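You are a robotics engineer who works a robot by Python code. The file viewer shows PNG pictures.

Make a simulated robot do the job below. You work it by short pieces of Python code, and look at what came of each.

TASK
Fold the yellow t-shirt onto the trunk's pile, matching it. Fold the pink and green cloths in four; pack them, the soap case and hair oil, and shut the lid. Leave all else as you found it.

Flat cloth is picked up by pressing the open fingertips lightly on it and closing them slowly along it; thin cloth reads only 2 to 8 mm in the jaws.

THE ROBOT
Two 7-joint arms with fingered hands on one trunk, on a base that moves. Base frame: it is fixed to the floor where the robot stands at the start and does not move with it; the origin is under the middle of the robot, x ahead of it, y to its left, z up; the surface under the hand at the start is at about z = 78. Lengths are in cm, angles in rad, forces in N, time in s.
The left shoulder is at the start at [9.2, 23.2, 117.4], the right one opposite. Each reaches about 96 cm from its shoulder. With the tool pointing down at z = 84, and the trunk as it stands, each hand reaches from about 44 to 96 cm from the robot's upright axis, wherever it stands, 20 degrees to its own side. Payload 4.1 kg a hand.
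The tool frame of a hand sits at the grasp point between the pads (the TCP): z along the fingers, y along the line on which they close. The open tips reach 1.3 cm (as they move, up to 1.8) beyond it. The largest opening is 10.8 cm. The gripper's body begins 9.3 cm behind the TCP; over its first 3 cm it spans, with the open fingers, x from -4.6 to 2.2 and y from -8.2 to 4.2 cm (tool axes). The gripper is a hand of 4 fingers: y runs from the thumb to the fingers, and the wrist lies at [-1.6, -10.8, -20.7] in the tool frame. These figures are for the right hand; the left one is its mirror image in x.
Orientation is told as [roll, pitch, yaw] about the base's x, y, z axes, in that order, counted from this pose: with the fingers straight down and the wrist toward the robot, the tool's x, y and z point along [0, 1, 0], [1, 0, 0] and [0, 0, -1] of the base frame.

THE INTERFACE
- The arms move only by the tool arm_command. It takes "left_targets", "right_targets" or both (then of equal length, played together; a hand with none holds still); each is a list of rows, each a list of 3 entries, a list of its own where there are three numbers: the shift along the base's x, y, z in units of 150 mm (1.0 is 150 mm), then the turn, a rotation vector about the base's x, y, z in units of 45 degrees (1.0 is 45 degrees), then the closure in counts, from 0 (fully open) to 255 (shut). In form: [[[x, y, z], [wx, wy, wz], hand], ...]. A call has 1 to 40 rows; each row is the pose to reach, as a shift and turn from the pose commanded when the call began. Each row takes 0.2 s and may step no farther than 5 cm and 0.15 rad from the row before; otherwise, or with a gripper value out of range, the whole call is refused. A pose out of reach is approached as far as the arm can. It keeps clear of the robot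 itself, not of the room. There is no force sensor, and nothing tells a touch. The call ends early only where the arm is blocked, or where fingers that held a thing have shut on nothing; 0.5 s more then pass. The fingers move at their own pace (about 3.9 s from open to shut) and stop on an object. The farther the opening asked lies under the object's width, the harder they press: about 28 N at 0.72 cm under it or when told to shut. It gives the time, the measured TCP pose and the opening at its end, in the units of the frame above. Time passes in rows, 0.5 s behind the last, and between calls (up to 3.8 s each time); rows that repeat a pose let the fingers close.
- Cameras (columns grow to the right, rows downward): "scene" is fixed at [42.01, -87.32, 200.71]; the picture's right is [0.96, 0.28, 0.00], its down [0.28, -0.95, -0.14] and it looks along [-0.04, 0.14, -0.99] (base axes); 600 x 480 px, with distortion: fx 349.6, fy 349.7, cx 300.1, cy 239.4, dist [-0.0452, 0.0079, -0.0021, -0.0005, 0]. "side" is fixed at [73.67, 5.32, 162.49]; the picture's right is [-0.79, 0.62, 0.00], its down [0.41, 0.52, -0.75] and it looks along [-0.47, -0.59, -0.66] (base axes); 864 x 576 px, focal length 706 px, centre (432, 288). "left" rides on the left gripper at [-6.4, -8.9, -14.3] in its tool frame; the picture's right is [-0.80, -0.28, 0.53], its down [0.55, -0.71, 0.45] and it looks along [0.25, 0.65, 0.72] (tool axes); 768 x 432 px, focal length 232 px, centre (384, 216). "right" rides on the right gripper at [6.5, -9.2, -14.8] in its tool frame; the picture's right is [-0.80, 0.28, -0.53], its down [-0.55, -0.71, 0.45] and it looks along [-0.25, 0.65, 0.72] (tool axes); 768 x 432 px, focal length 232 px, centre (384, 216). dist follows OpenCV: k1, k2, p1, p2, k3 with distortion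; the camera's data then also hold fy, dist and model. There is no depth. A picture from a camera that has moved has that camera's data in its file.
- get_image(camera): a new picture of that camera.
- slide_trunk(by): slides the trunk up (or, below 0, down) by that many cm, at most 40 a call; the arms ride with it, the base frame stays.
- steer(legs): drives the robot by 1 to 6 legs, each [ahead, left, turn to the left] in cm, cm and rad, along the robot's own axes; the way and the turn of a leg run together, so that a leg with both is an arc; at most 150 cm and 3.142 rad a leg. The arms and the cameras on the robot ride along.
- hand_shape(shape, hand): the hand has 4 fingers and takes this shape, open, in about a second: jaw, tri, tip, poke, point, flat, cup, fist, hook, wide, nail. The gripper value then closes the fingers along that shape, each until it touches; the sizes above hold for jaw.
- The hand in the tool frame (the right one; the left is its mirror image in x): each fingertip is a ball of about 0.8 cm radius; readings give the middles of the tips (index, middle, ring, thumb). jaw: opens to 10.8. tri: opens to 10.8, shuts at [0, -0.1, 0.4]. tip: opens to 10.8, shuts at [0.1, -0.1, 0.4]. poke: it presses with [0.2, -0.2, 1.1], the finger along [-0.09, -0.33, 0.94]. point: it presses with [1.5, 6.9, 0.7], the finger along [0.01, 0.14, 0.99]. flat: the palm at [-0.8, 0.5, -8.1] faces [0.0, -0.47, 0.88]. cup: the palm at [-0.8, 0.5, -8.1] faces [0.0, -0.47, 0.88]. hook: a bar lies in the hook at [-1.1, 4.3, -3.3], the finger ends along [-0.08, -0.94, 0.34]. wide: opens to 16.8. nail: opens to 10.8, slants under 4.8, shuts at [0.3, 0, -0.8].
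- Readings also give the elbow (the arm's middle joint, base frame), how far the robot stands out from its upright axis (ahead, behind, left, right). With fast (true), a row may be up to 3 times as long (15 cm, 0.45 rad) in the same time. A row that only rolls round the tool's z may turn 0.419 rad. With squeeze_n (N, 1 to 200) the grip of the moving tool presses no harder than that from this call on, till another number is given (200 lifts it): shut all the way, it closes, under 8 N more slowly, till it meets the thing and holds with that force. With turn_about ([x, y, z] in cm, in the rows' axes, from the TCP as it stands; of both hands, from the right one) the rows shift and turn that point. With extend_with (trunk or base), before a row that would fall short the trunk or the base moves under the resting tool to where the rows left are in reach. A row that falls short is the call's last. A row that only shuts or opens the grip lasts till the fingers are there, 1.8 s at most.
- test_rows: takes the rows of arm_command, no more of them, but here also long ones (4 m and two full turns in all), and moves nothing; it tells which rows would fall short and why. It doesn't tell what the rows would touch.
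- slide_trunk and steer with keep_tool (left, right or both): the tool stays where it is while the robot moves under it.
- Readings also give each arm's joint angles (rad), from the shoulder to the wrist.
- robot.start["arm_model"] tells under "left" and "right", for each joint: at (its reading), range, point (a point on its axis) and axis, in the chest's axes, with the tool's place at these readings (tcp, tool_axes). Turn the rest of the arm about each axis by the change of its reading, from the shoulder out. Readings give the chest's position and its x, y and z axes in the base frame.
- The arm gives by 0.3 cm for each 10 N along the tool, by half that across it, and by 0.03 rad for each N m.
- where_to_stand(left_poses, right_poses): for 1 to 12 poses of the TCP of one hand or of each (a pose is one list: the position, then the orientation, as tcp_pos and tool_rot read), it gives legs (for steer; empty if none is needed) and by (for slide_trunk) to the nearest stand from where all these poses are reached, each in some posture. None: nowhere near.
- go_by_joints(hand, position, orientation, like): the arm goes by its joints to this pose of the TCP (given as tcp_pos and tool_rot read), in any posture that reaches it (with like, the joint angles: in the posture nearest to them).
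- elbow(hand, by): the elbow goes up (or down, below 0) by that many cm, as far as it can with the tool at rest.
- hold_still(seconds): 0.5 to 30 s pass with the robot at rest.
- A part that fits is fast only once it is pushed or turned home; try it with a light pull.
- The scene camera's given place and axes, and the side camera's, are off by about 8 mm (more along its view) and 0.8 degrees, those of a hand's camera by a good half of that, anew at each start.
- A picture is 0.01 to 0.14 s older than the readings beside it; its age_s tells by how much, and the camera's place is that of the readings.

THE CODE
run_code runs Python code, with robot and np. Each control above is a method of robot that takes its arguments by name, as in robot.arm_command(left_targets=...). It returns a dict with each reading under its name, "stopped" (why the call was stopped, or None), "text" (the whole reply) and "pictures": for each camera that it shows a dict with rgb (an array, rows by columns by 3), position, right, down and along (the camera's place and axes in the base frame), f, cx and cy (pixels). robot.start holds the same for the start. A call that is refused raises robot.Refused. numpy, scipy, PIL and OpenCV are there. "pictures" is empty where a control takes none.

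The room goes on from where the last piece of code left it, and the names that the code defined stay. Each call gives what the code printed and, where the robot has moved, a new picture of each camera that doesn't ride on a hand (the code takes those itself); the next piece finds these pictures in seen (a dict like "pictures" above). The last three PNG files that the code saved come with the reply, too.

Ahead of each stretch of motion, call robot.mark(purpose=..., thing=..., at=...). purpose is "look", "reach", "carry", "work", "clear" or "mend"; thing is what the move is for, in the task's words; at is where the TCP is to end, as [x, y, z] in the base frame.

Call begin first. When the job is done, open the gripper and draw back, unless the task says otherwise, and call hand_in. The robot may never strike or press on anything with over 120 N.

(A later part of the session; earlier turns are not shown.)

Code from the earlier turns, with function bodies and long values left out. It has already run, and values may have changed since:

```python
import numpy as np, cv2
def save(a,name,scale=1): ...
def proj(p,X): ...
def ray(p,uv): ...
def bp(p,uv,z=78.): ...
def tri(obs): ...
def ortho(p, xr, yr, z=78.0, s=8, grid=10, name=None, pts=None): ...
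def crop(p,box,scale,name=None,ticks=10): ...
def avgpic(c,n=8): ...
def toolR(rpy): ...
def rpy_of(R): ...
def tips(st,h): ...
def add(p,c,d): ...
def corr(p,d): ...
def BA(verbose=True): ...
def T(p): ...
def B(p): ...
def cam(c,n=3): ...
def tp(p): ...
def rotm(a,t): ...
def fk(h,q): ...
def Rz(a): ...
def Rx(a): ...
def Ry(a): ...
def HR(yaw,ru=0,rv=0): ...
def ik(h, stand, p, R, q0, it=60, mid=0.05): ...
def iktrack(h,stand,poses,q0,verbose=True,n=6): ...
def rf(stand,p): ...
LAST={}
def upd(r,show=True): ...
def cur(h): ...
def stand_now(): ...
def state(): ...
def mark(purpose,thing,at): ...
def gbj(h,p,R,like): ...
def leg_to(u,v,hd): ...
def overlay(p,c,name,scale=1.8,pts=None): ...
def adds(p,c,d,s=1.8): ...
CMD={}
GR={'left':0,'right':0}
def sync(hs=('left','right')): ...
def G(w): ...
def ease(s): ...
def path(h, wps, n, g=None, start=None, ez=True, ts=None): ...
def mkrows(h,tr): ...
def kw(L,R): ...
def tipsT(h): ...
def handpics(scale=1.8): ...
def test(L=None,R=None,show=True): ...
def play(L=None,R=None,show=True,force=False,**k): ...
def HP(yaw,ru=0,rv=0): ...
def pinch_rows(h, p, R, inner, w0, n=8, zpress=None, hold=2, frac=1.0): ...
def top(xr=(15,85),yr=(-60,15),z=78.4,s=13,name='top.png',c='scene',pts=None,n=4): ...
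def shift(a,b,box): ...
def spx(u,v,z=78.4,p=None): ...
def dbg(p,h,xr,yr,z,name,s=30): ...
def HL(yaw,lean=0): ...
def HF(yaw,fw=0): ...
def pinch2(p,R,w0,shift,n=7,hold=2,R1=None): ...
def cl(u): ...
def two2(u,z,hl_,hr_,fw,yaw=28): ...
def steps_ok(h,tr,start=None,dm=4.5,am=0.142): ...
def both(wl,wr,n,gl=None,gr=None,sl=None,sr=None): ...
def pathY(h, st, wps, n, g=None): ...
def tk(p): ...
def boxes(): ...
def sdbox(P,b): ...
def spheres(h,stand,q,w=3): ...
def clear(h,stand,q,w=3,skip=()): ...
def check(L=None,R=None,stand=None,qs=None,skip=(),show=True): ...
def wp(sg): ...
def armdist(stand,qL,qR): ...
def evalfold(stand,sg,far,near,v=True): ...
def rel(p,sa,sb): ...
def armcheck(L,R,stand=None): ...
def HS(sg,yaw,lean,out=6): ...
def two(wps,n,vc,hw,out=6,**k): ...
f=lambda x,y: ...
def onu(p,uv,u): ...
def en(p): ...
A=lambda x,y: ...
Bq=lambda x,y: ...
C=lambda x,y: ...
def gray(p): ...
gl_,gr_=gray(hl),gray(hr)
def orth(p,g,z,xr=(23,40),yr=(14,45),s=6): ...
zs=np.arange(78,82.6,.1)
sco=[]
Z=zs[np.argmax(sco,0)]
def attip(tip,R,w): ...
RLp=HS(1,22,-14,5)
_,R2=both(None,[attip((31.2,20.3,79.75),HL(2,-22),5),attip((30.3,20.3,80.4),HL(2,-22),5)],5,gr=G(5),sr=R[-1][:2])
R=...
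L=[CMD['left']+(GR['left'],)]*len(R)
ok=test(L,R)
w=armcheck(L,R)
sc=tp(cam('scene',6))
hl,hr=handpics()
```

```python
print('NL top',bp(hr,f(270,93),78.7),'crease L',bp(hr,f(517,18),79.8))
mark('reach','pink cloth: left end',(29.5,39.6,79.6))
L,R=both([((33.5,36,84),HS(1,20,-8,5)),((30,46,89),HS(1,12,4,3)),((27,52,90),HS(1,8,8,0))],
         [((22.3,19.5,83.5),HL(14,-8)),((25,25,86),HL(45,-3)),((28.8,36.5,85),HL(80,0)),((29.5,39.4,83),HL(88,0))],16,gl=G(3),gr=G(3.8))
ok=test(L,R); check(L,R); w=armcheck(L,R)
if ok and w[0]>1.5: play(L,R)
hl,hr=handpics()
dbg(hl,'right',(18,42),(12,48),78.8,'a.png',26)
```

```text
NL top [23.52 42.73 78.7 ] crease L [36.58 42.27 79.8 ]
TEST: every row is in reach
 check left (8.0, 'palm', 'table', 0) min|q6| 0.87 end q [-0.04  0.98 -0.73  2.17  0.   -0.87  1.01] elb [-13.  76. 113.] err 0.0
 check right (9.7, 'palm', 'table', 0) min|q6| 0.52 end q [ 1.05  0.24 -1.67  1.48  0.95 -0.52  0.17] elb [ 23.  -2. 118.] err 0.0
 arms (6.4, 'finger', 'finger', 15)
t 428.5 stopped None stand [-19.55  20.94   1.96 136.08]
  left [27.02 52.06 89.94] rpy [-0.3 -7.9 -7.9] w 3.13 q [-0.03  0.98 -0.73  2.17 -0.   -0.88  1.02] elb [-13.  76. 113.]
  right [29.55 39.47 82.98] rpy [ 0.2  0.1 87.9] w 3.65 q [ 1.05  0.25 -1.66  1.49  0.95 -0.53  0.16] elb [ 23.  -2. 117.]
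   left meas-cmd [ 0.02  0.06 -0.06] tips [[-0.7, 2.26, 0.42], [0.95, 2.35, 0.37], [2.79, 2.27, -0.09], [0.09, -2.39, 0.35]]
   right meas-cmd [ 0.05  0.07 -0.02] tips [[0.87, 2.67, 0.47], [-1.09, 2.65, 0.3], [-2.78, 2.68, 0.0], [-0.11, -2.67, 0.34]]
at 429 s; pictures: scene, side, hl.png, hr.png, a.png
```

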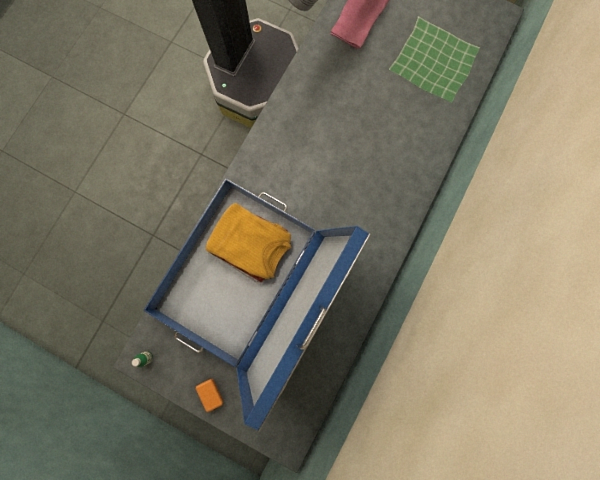

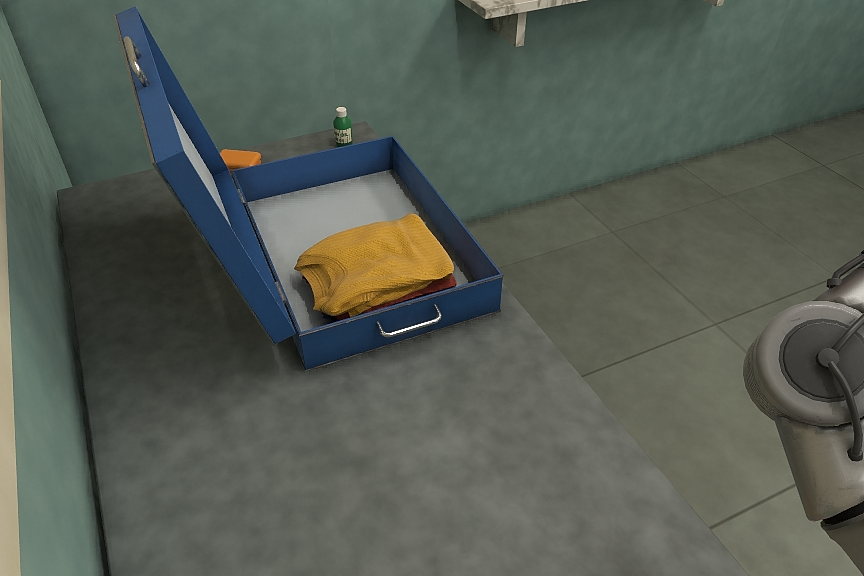

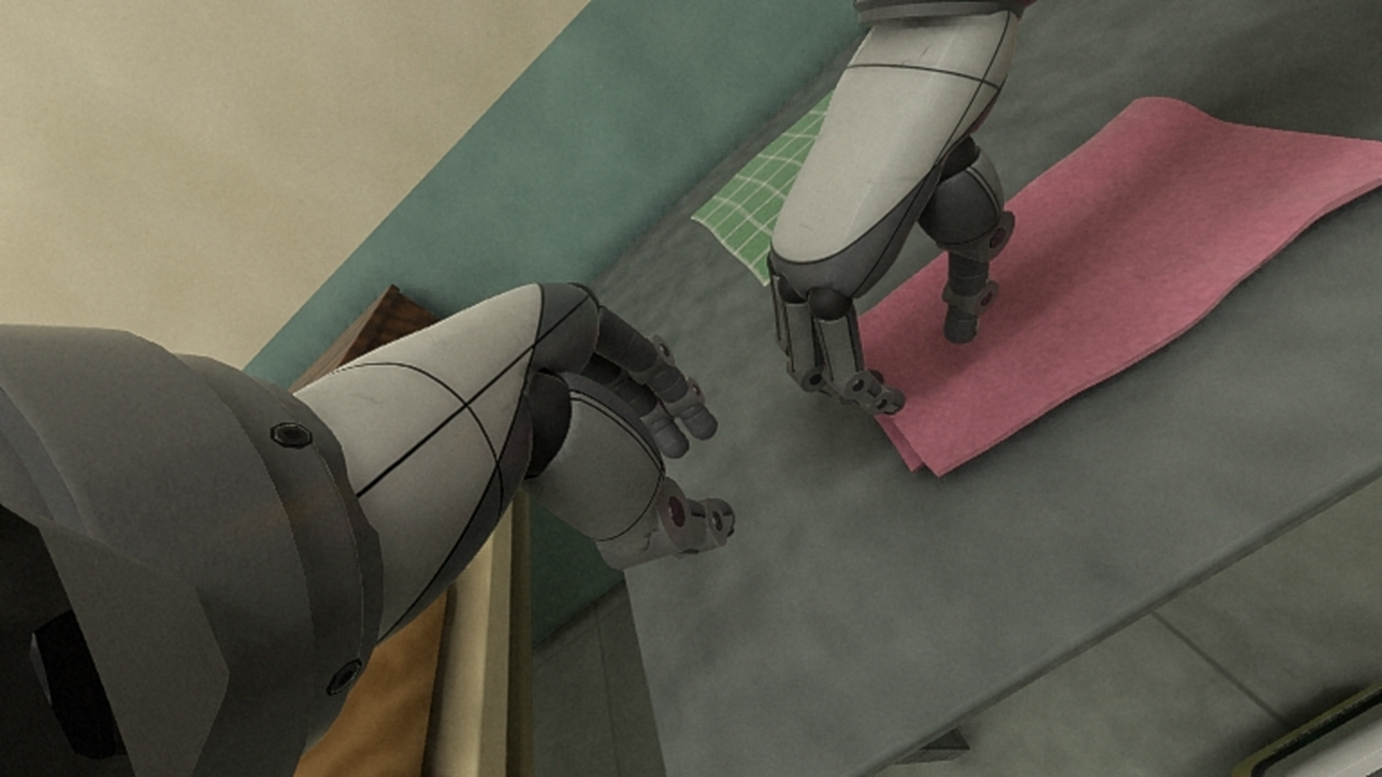

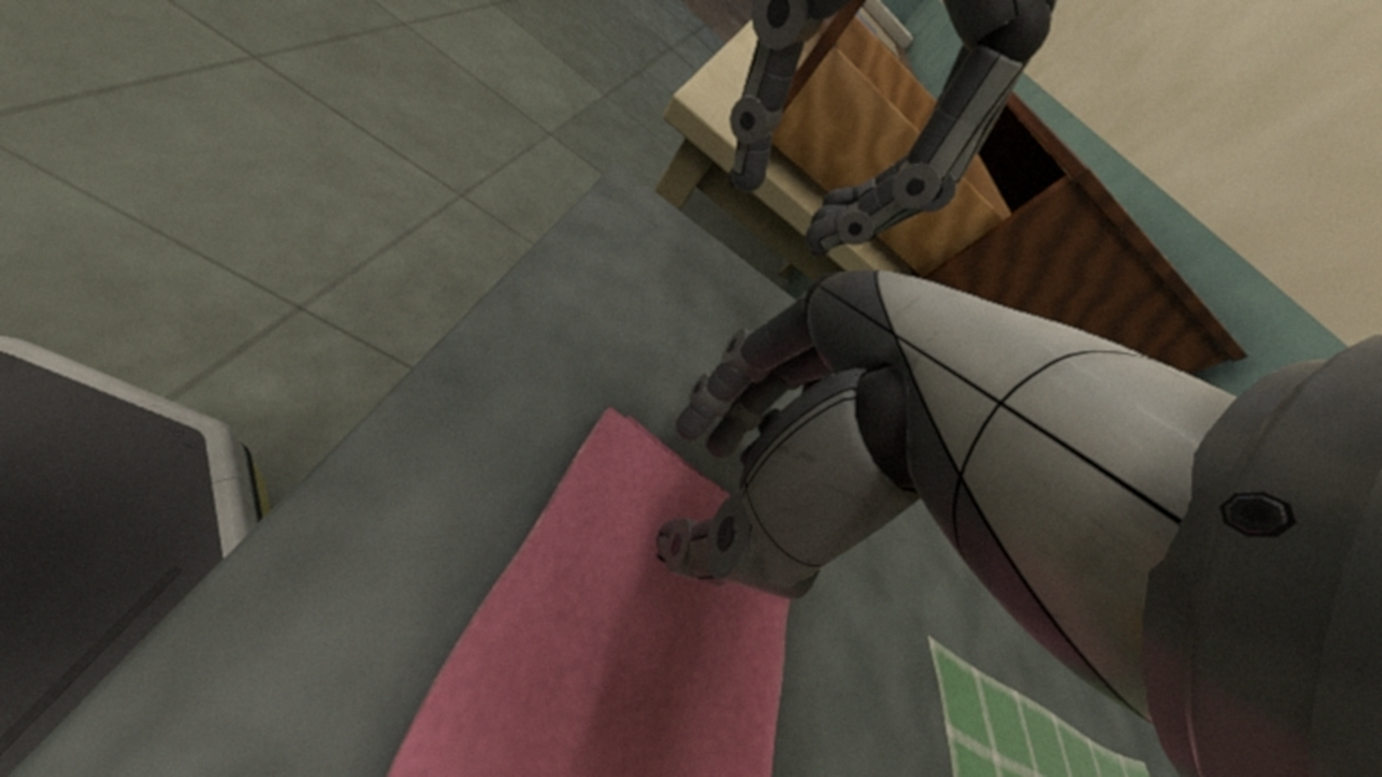

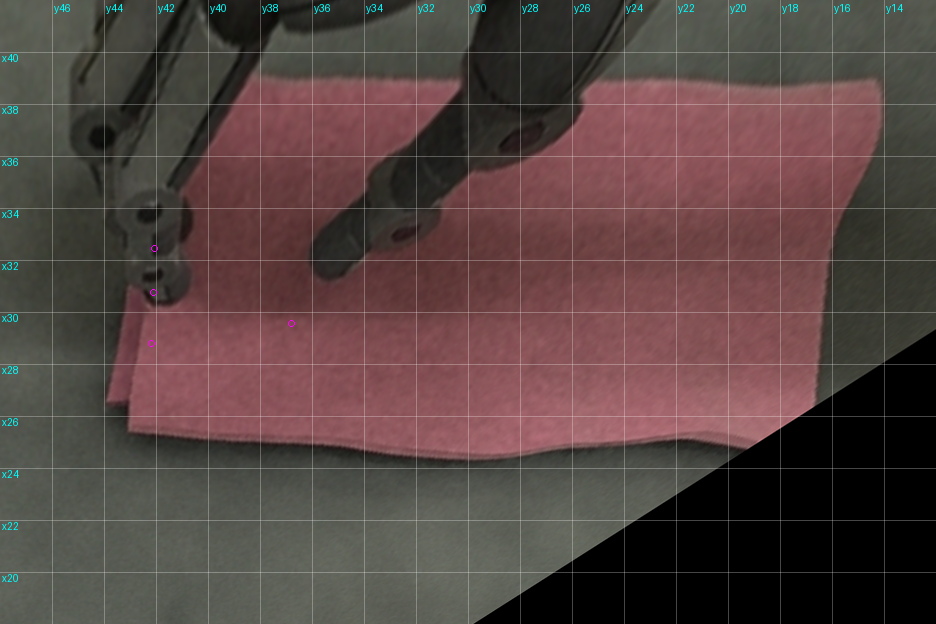

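```python
print('top corner',tri([(hl,f(938,476)),(hr,f(612,407))]),'bottom corner',tri([(hl,f(911,471)),(hr,f(634,418))]))
dbg(hr,'right',(20,42),(26,48),78.8,'a.png',30)
sc=tp(cam('scene',8)); ortho(sc,(16,56),(9,45),78.8,20,2,'b.png')
```

```text
top corner (array([25.53, 43.12, 79.12]), [0.1627121145051562, 0.16271211450515694]) bottom corner (array([27.08, 43.85, 78.2 ]), [0.16093169227086468, 0.160931692270871])
at 429 s; pictures: a.png, b.png
```

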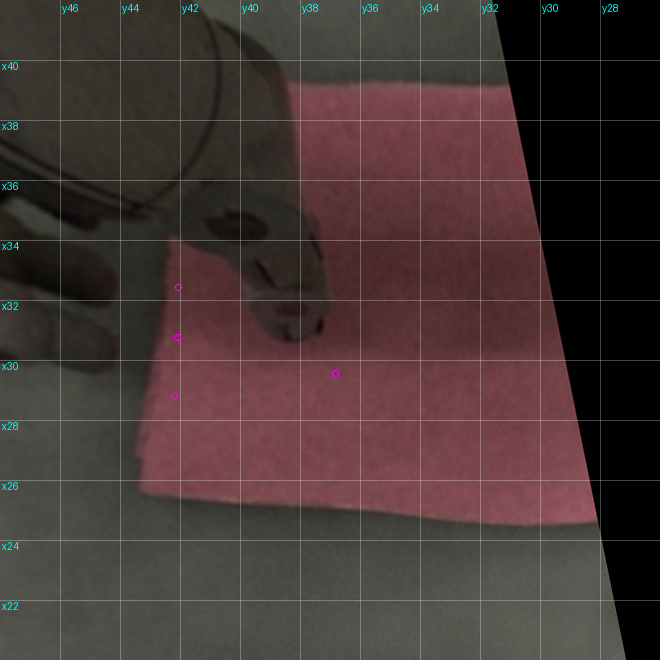

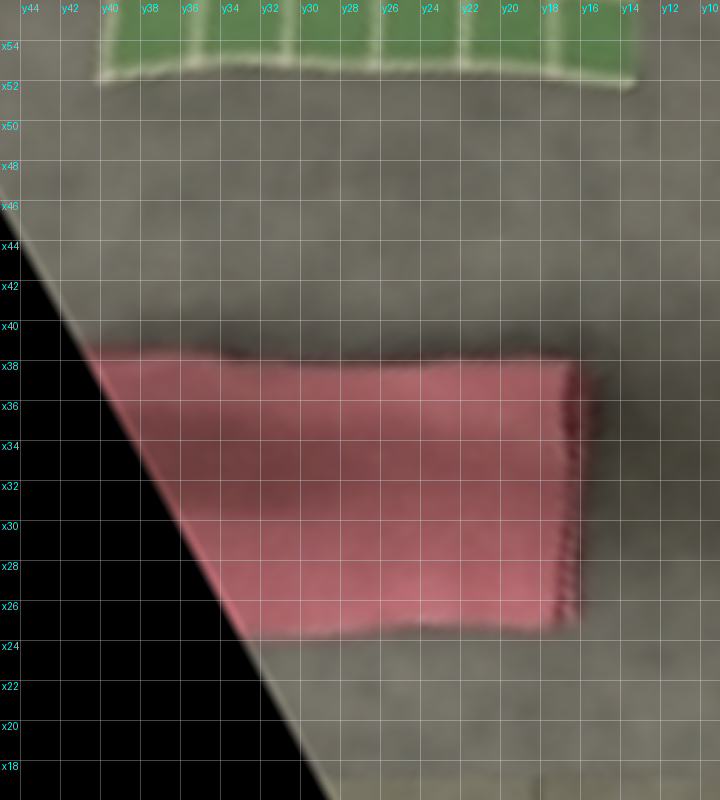

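```python
RR=HL(87,0); pR=np.array((31.6,38.9,79.5))
_,R=both(None,[((31.4,39,81.3),RR),(pR,RR)],6,gr=G(3.7))
R+=pinch2(pR,RR,3.7,-1.6,n=10)
r=play(None,R,squeeze_n=16)
mark('work','pink cloth: second fold',(31.4,21.5,81.8))
if LAST['right_width']>.5:
    _,R=both(None,[((31.5,36.6,82),HL(88,3)),((31.5,35,84.5),HL(89,8))],5)
    play(None,R)
hl,hr=handpics()
```

```text
t 433.1 stopped None stand [-19.55  20.94   1.96 136.11]
  left [27.01 52.05 89.95] rpy [-0.3 -7.9 -7.9] w 3.13 q [-0.03  0.98 -0.73  2.17 -0.   -0.88  1.02] elb [-13.  76. 113.]
  right [31.62 37.49 79.72] rpy [ 0.  -0.1 87.2] w 0.84 q [ 1.04  0.25 -1.71  1.39  1.03 -0.44  0.07] elb [ 23.  -2. 117.]
   right meas-cmd [0.1  0.18 0.22] tips [[0.74, 1.21, 0.43], [-1.0, 1.04, 0.24], [-2.69, 0.84, 0.0], [0.2, -0.53, 0.11]]
t 434.6 stopped None stand [-19.55  20.94   1.96 136.11]
  left [27.02 52.04 89.95] rpy [-0.3 -7.9 -7.9] w 3.13 q [-0.03  0.98 -0.73  2.17 -0.   -0.88  1.02] elb [-13.  76. 113.]
  right [31.54 35.02 84.55] rpy [-0.3 -7.8 89. ] w 0.61 q [ 1.04  0.41 -1.66  1.59  1.   -0.36  0.04] elb [ 23.  -8. 119.]
   right meas-cmd [0.04 0.02 0.05] tips [[0.96, 1.13, 0.33], [-1.02, 0.97, 0.25], [-2.69, 0.55, 0.09], [0.15, -0.39, -0.01]]
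at 435 s; pictures: scene, side, hl.png, hr.png
```

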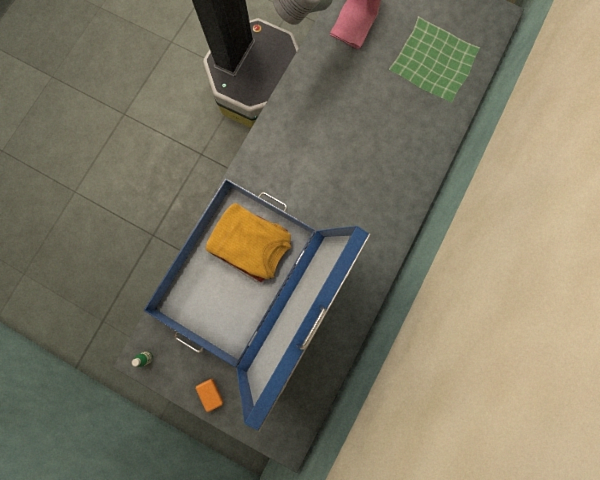

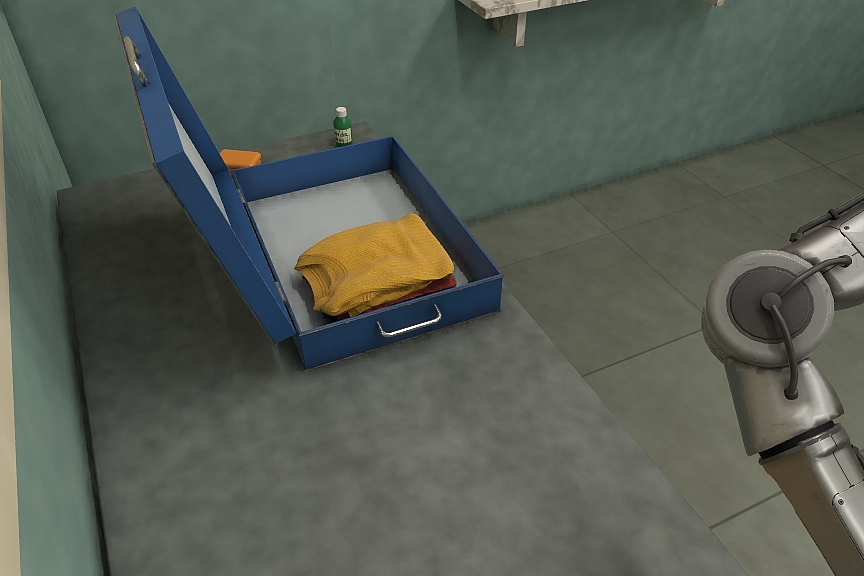

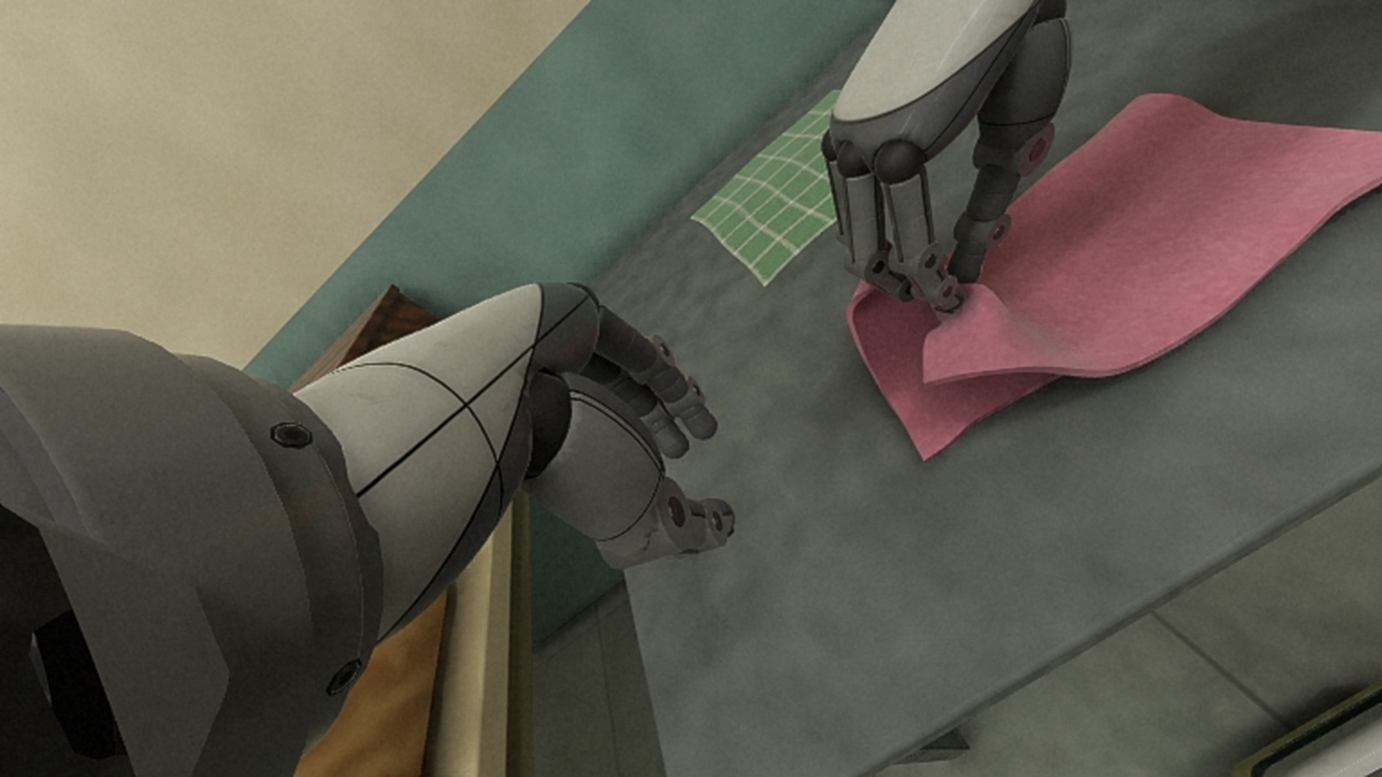

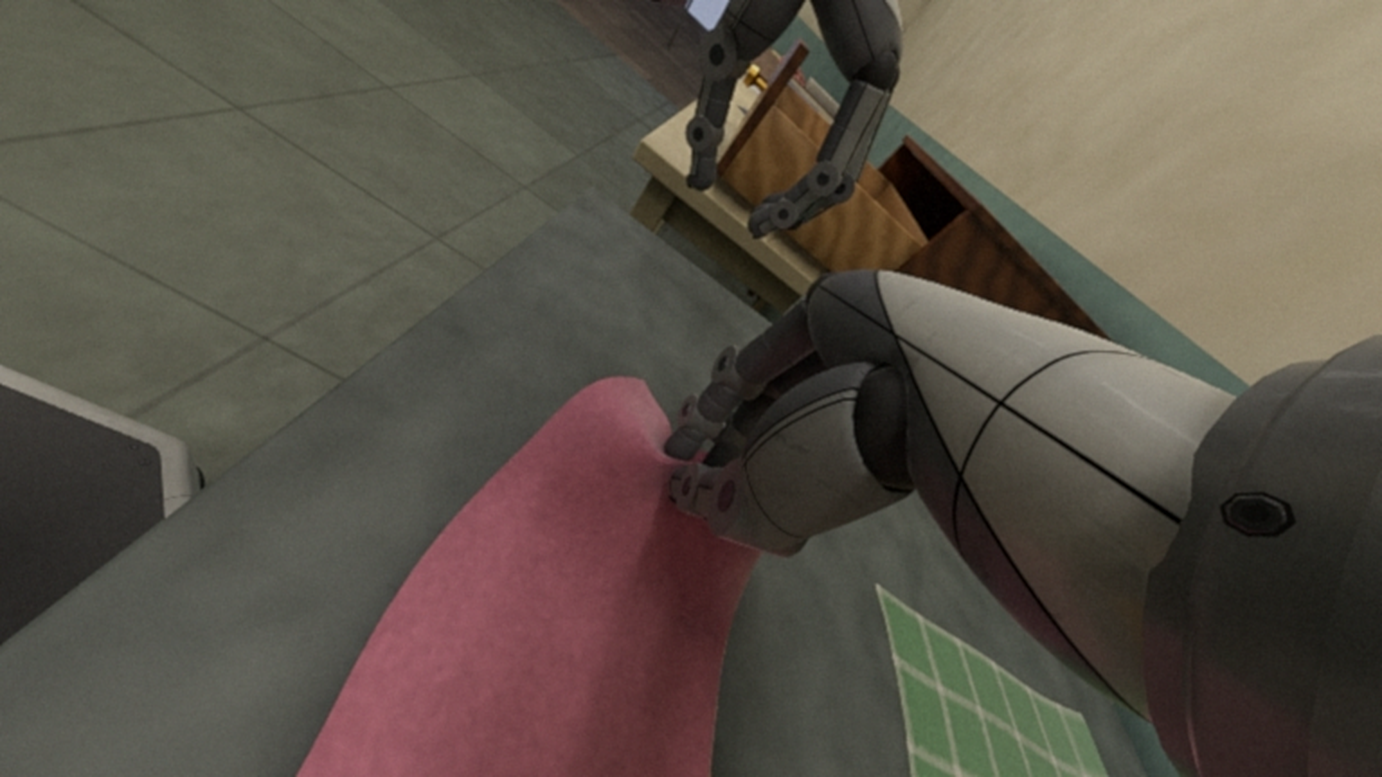

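```python
mark('mend','pink cloth: take both layers of the left end',(31.8,38.8,79.4))
_,R=both(None,[((31.6,36.5,82),HL(88,2)),((31.6,37,80.3),HL(87,0))],5)
_,R2=both(None,[((31.7,38.0,80.6),HL(87,-2)),((31.8,38.8,81.6),HL(87,-4))],6,gr=lambda x:G(4.4*min(1,.15+x*1.2)),sr=R[-1][:2])
play(None,R+R2)
hl,hr=handpics()
dbg(hl,'right',(22,42),(28,48),78.5,'a.png',30)
```

```text
t 437.4 stopped None stand [-19.55  20.94   1.96 136.11]
  left [27.02 52.04 89.94] rpy [-0.3 -7.9 -7.9] w 3.13 q [-0.03  0.98 -0.73  2.17 -0.   -0.88  1.02] elb [-13.  76. 113.]
  right [31.89 38.81 81.66] rpy [ 0.   4.  87.1] w 4.03 q [ 1.1   0.21 -1.7   1.39  1.06 -0.54  0.1 ] elb [ 24.  -0. 119.]
   right meas-cmd [0.09 0.01 0.06] tips [[0.92, 3.05, 0.43], [-0.99, 2.93, 0.31], [-2.78, 2.98, -0.04], [-0.26, -3.01, 0.25]]
at 437 s; pictures: scene, side, hl.png, hr.png, a.png
```

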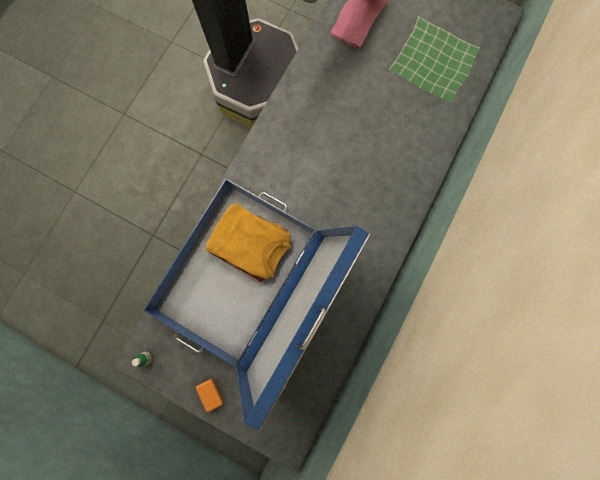

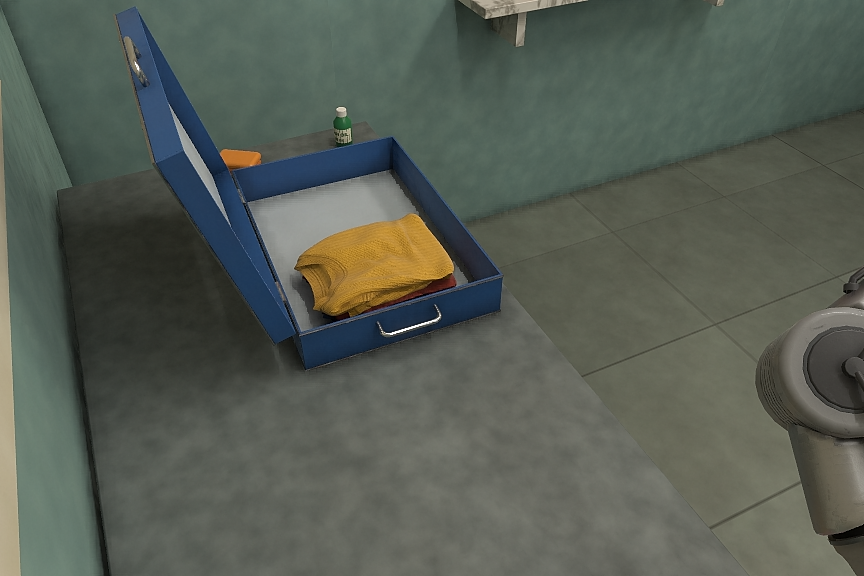

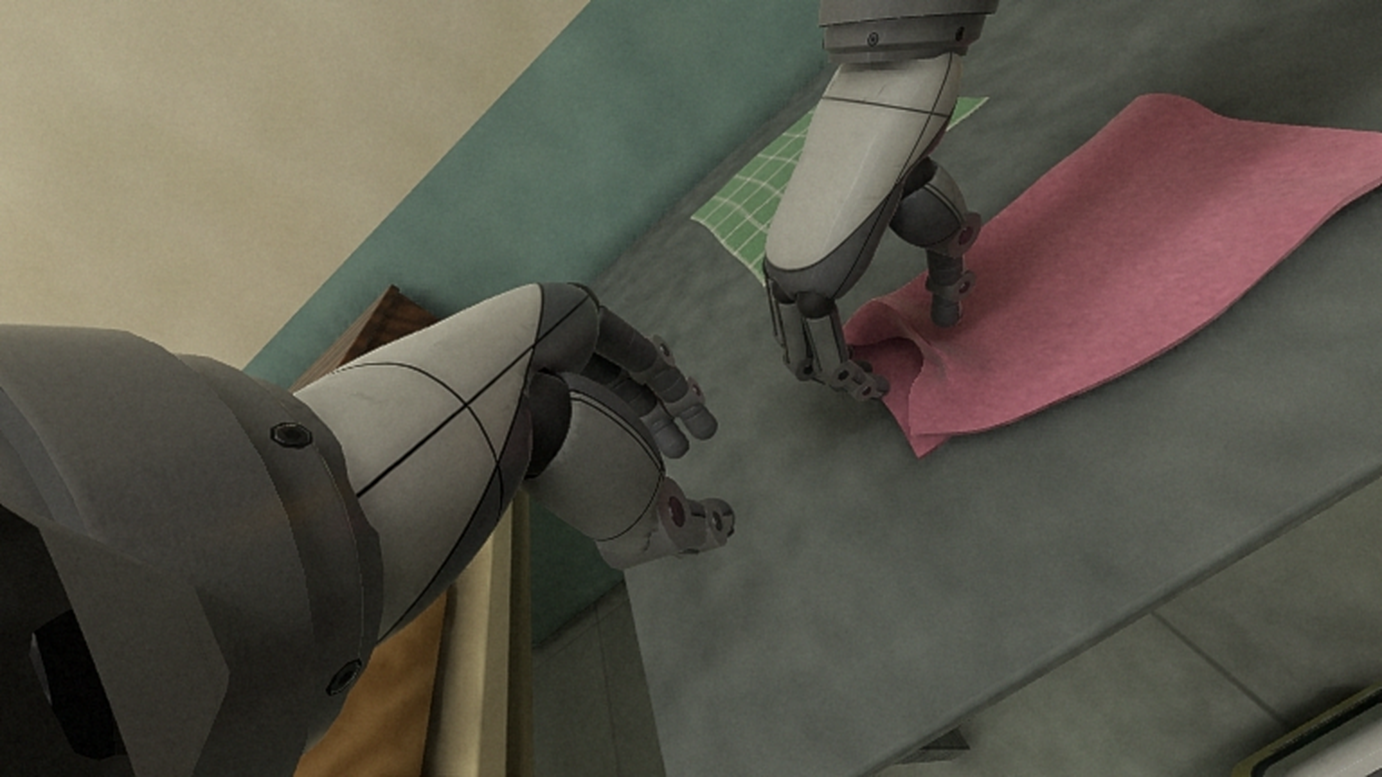

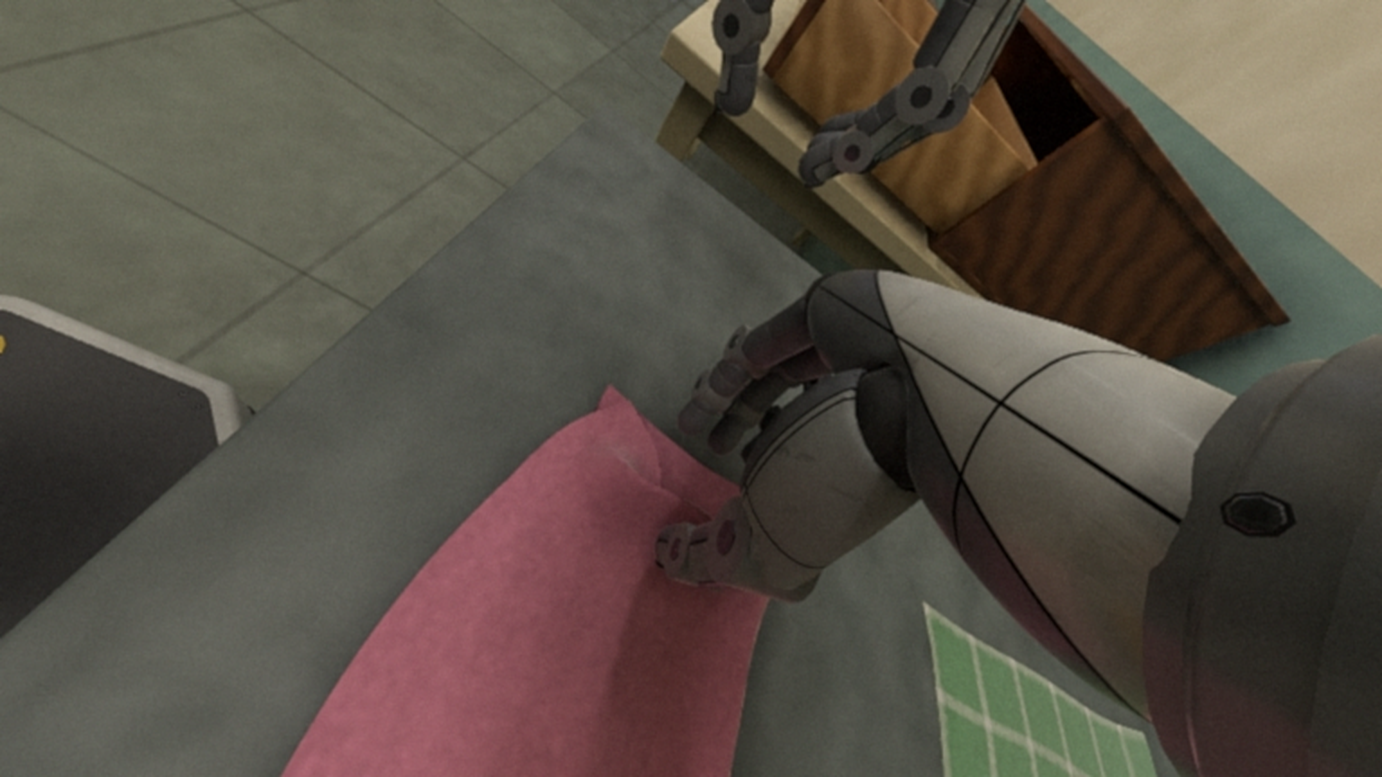

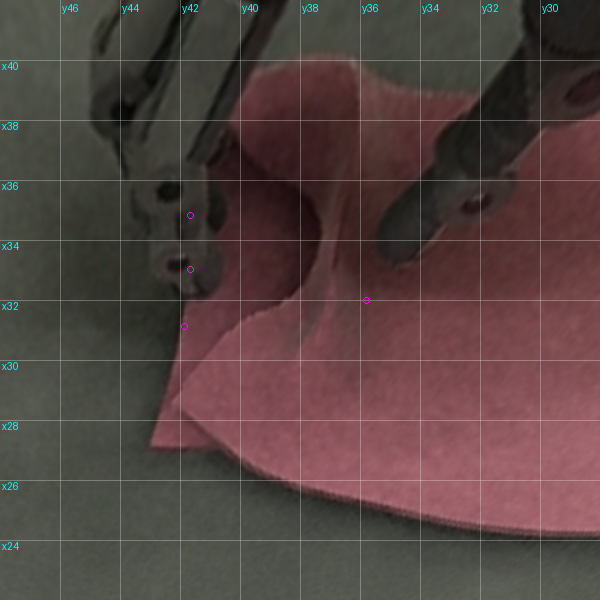

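```python
RR=HL(85,-3); pR=np.array((31.7,38.05,79.35))
_,R=both(None,[((31.75,38.3,80.7),RR),(pR,RR)],5,gr=G(4.3))
R+=pinch2(pR,RR,4.3,-1.8,n=11)
r=play(None,R,squeeze_n=18)
mark('work','pink cloth: second fold',(31.4,21.5,81.8))
if LAST['right_width']>.5:
    _,R=both(None,[((31.6,35.8,81.8),HL(87,2)),((31.5,34.4,84),HL(89,7))],5)
    play(None,R)
hl,hr=handpics()
```

```text
t 441.9 stopped None stand [-19.55  20.94   1.96 136.06]
  left [27.   52.04 89.95] rpy [-0.3 -7.9 -7.9] w 3.13 q [-0.03  0.98 -0.73  2.17 -0.   -0.88  1.02] elb [-13.  76. 113.]
  right [31.6  36.42 79.54] rpy [-0.1  2.9 85.2] w 1.03 q [ 1.04  0.26 -1.71  1.41  0.97 -0.5   0.15] elb [ 23.  -2. 117.]
   right meas-cmd [0.05 0.17 0.19] tips [[0.83, 1.19, 0.39], [-1.04, 1.26, 0.41], [-2.67, 0.89, -0.01], [0.12, -0.68, 0.11]]
t 443.4 stopped None stand [-19.55  20.94   1.96 136.05]
  left [27.02 52.05 89.94] rpy [-0.3 -7.9 -7.9] w 3.13 q [-0.03  0.98 -0.73  2.17 -0.   -0.88  1.02] elb [-13.  76. 113.]
  right [31.56 34.4  83.99] rpy [ 0.  -6.8 89. ] w 0.94 q [ 1.05  0.41 -1.69  1.58  1.02 -0.35  0.05] elb [ 23.  -8. 119.]
   right meas-cmd [ 0.06  0.   -0.01] tips [[0.83, 1.19, 0.39], [-0.96, 1.27, 0.43], [-2.82, 0.89, 0.08], [0.12, -0.68, 0.11]]
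at 443 s; pictures: scene, side, hl.png, hr.png
```

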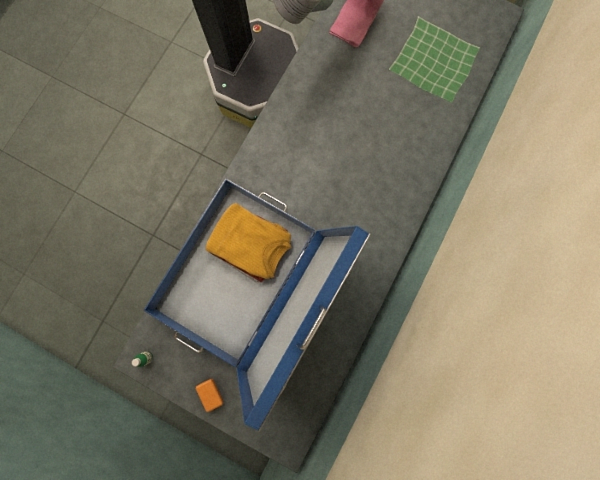

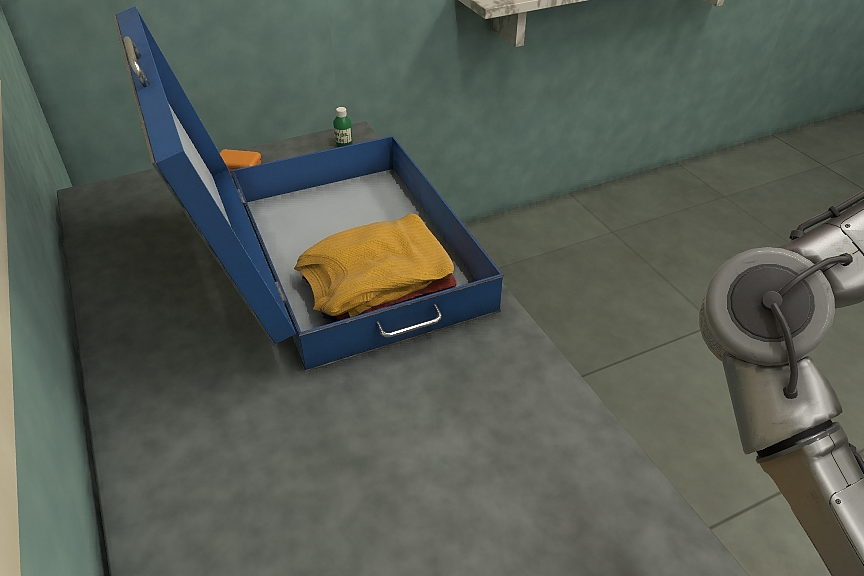

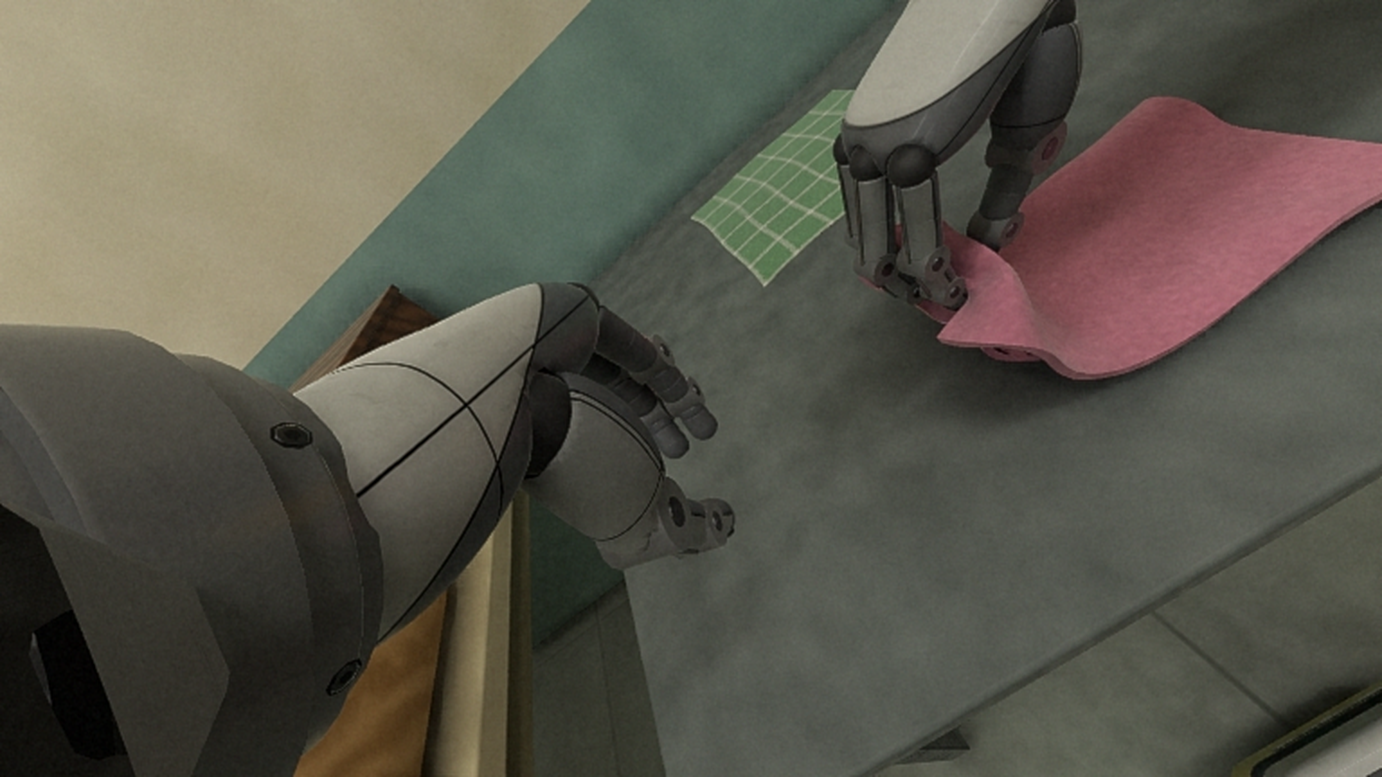

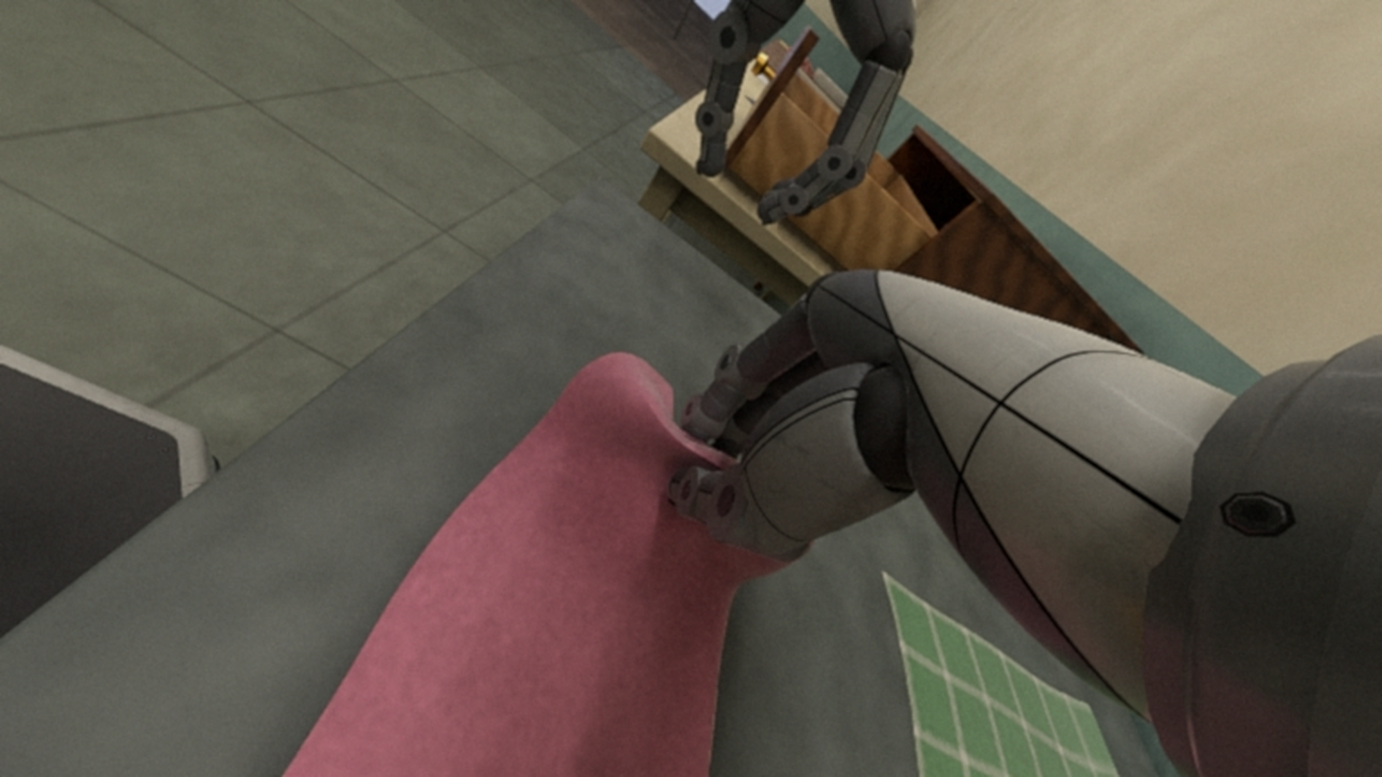

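```python
_,R=both(None,[((31.4,30.5,84.9),HL(90,15)),((31.4,26.5,84.3),HL(90,25)),((31.4,23.2,82.6),HL(90,34))],11)
L=[CMD['left']+(GR['left'],)]*len(R)
L,_=both([((25,42,90),HS(1,8,8,0))],None,len(R))
ok=test(L,R); check(L,R); w=armcheck(L,R)
if ok and w[0]>1.5: play(L,R)
hl,hr=handpics()
sc=tp(cam('scene',8)); ortho(sc,(16,56),(5,41),78.8,20,2,'b.png')
```

```text
TEST: every row is in reach
 check left (17.6, 'palm', 'table', 0) min|q6| 0.88 end q [ 0.02  0.77 -0.87  2.23 -0.16 -1.12  1.02] elb [-11.  70. 107.] err 0.0
 check right (8.1, 'palm', 'table', 10) min|q6| 0.01 end q [ 1.1   0.57 -2.15  1.48  1.05  0.65  0.02] elb [ 23. -14. 122.] err 0.0
 arms (11.6, 'finger', 'finger', 0)
t 446.1 stopped None stand [-19.55  20.94   1.96 136.11]
  left [25.05 41.99 90.  ] rpy [-0.2 -7.9 -7.8] w 3.13 q [ 0.02  0.76 -0.87  2.23 -0.17 -1.13  1.02] elb [-12.  70. 107.]
  right [31.36 23.18 82.72] rpy [  0.2 -34.1  90. ] w 0.88 q [ 1.1   0.59 -2.15  1.49  1.04  0.65  0.02] elb [ 23. -15. 122.]
   left meas-cmd [ 0.05 -0.01 -0.  ] tips [[-0.7, 2.26, 0.42], [0.95, 2.35, 0.37], [2.79, 2.27, -0.09], [0.09, -2.39, 0.35]]
   right meas-cmd [-0.04 -0.02  0.12] tips [[0.83, 1.19, 0.39], [-0.92, 1.39, 0.5], [-2.82, 0.89, 0.08], [0.17, -0.48, 0.14]]
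at 446 s; pictures: scene, side, hl.png, hr.png, b.png
```

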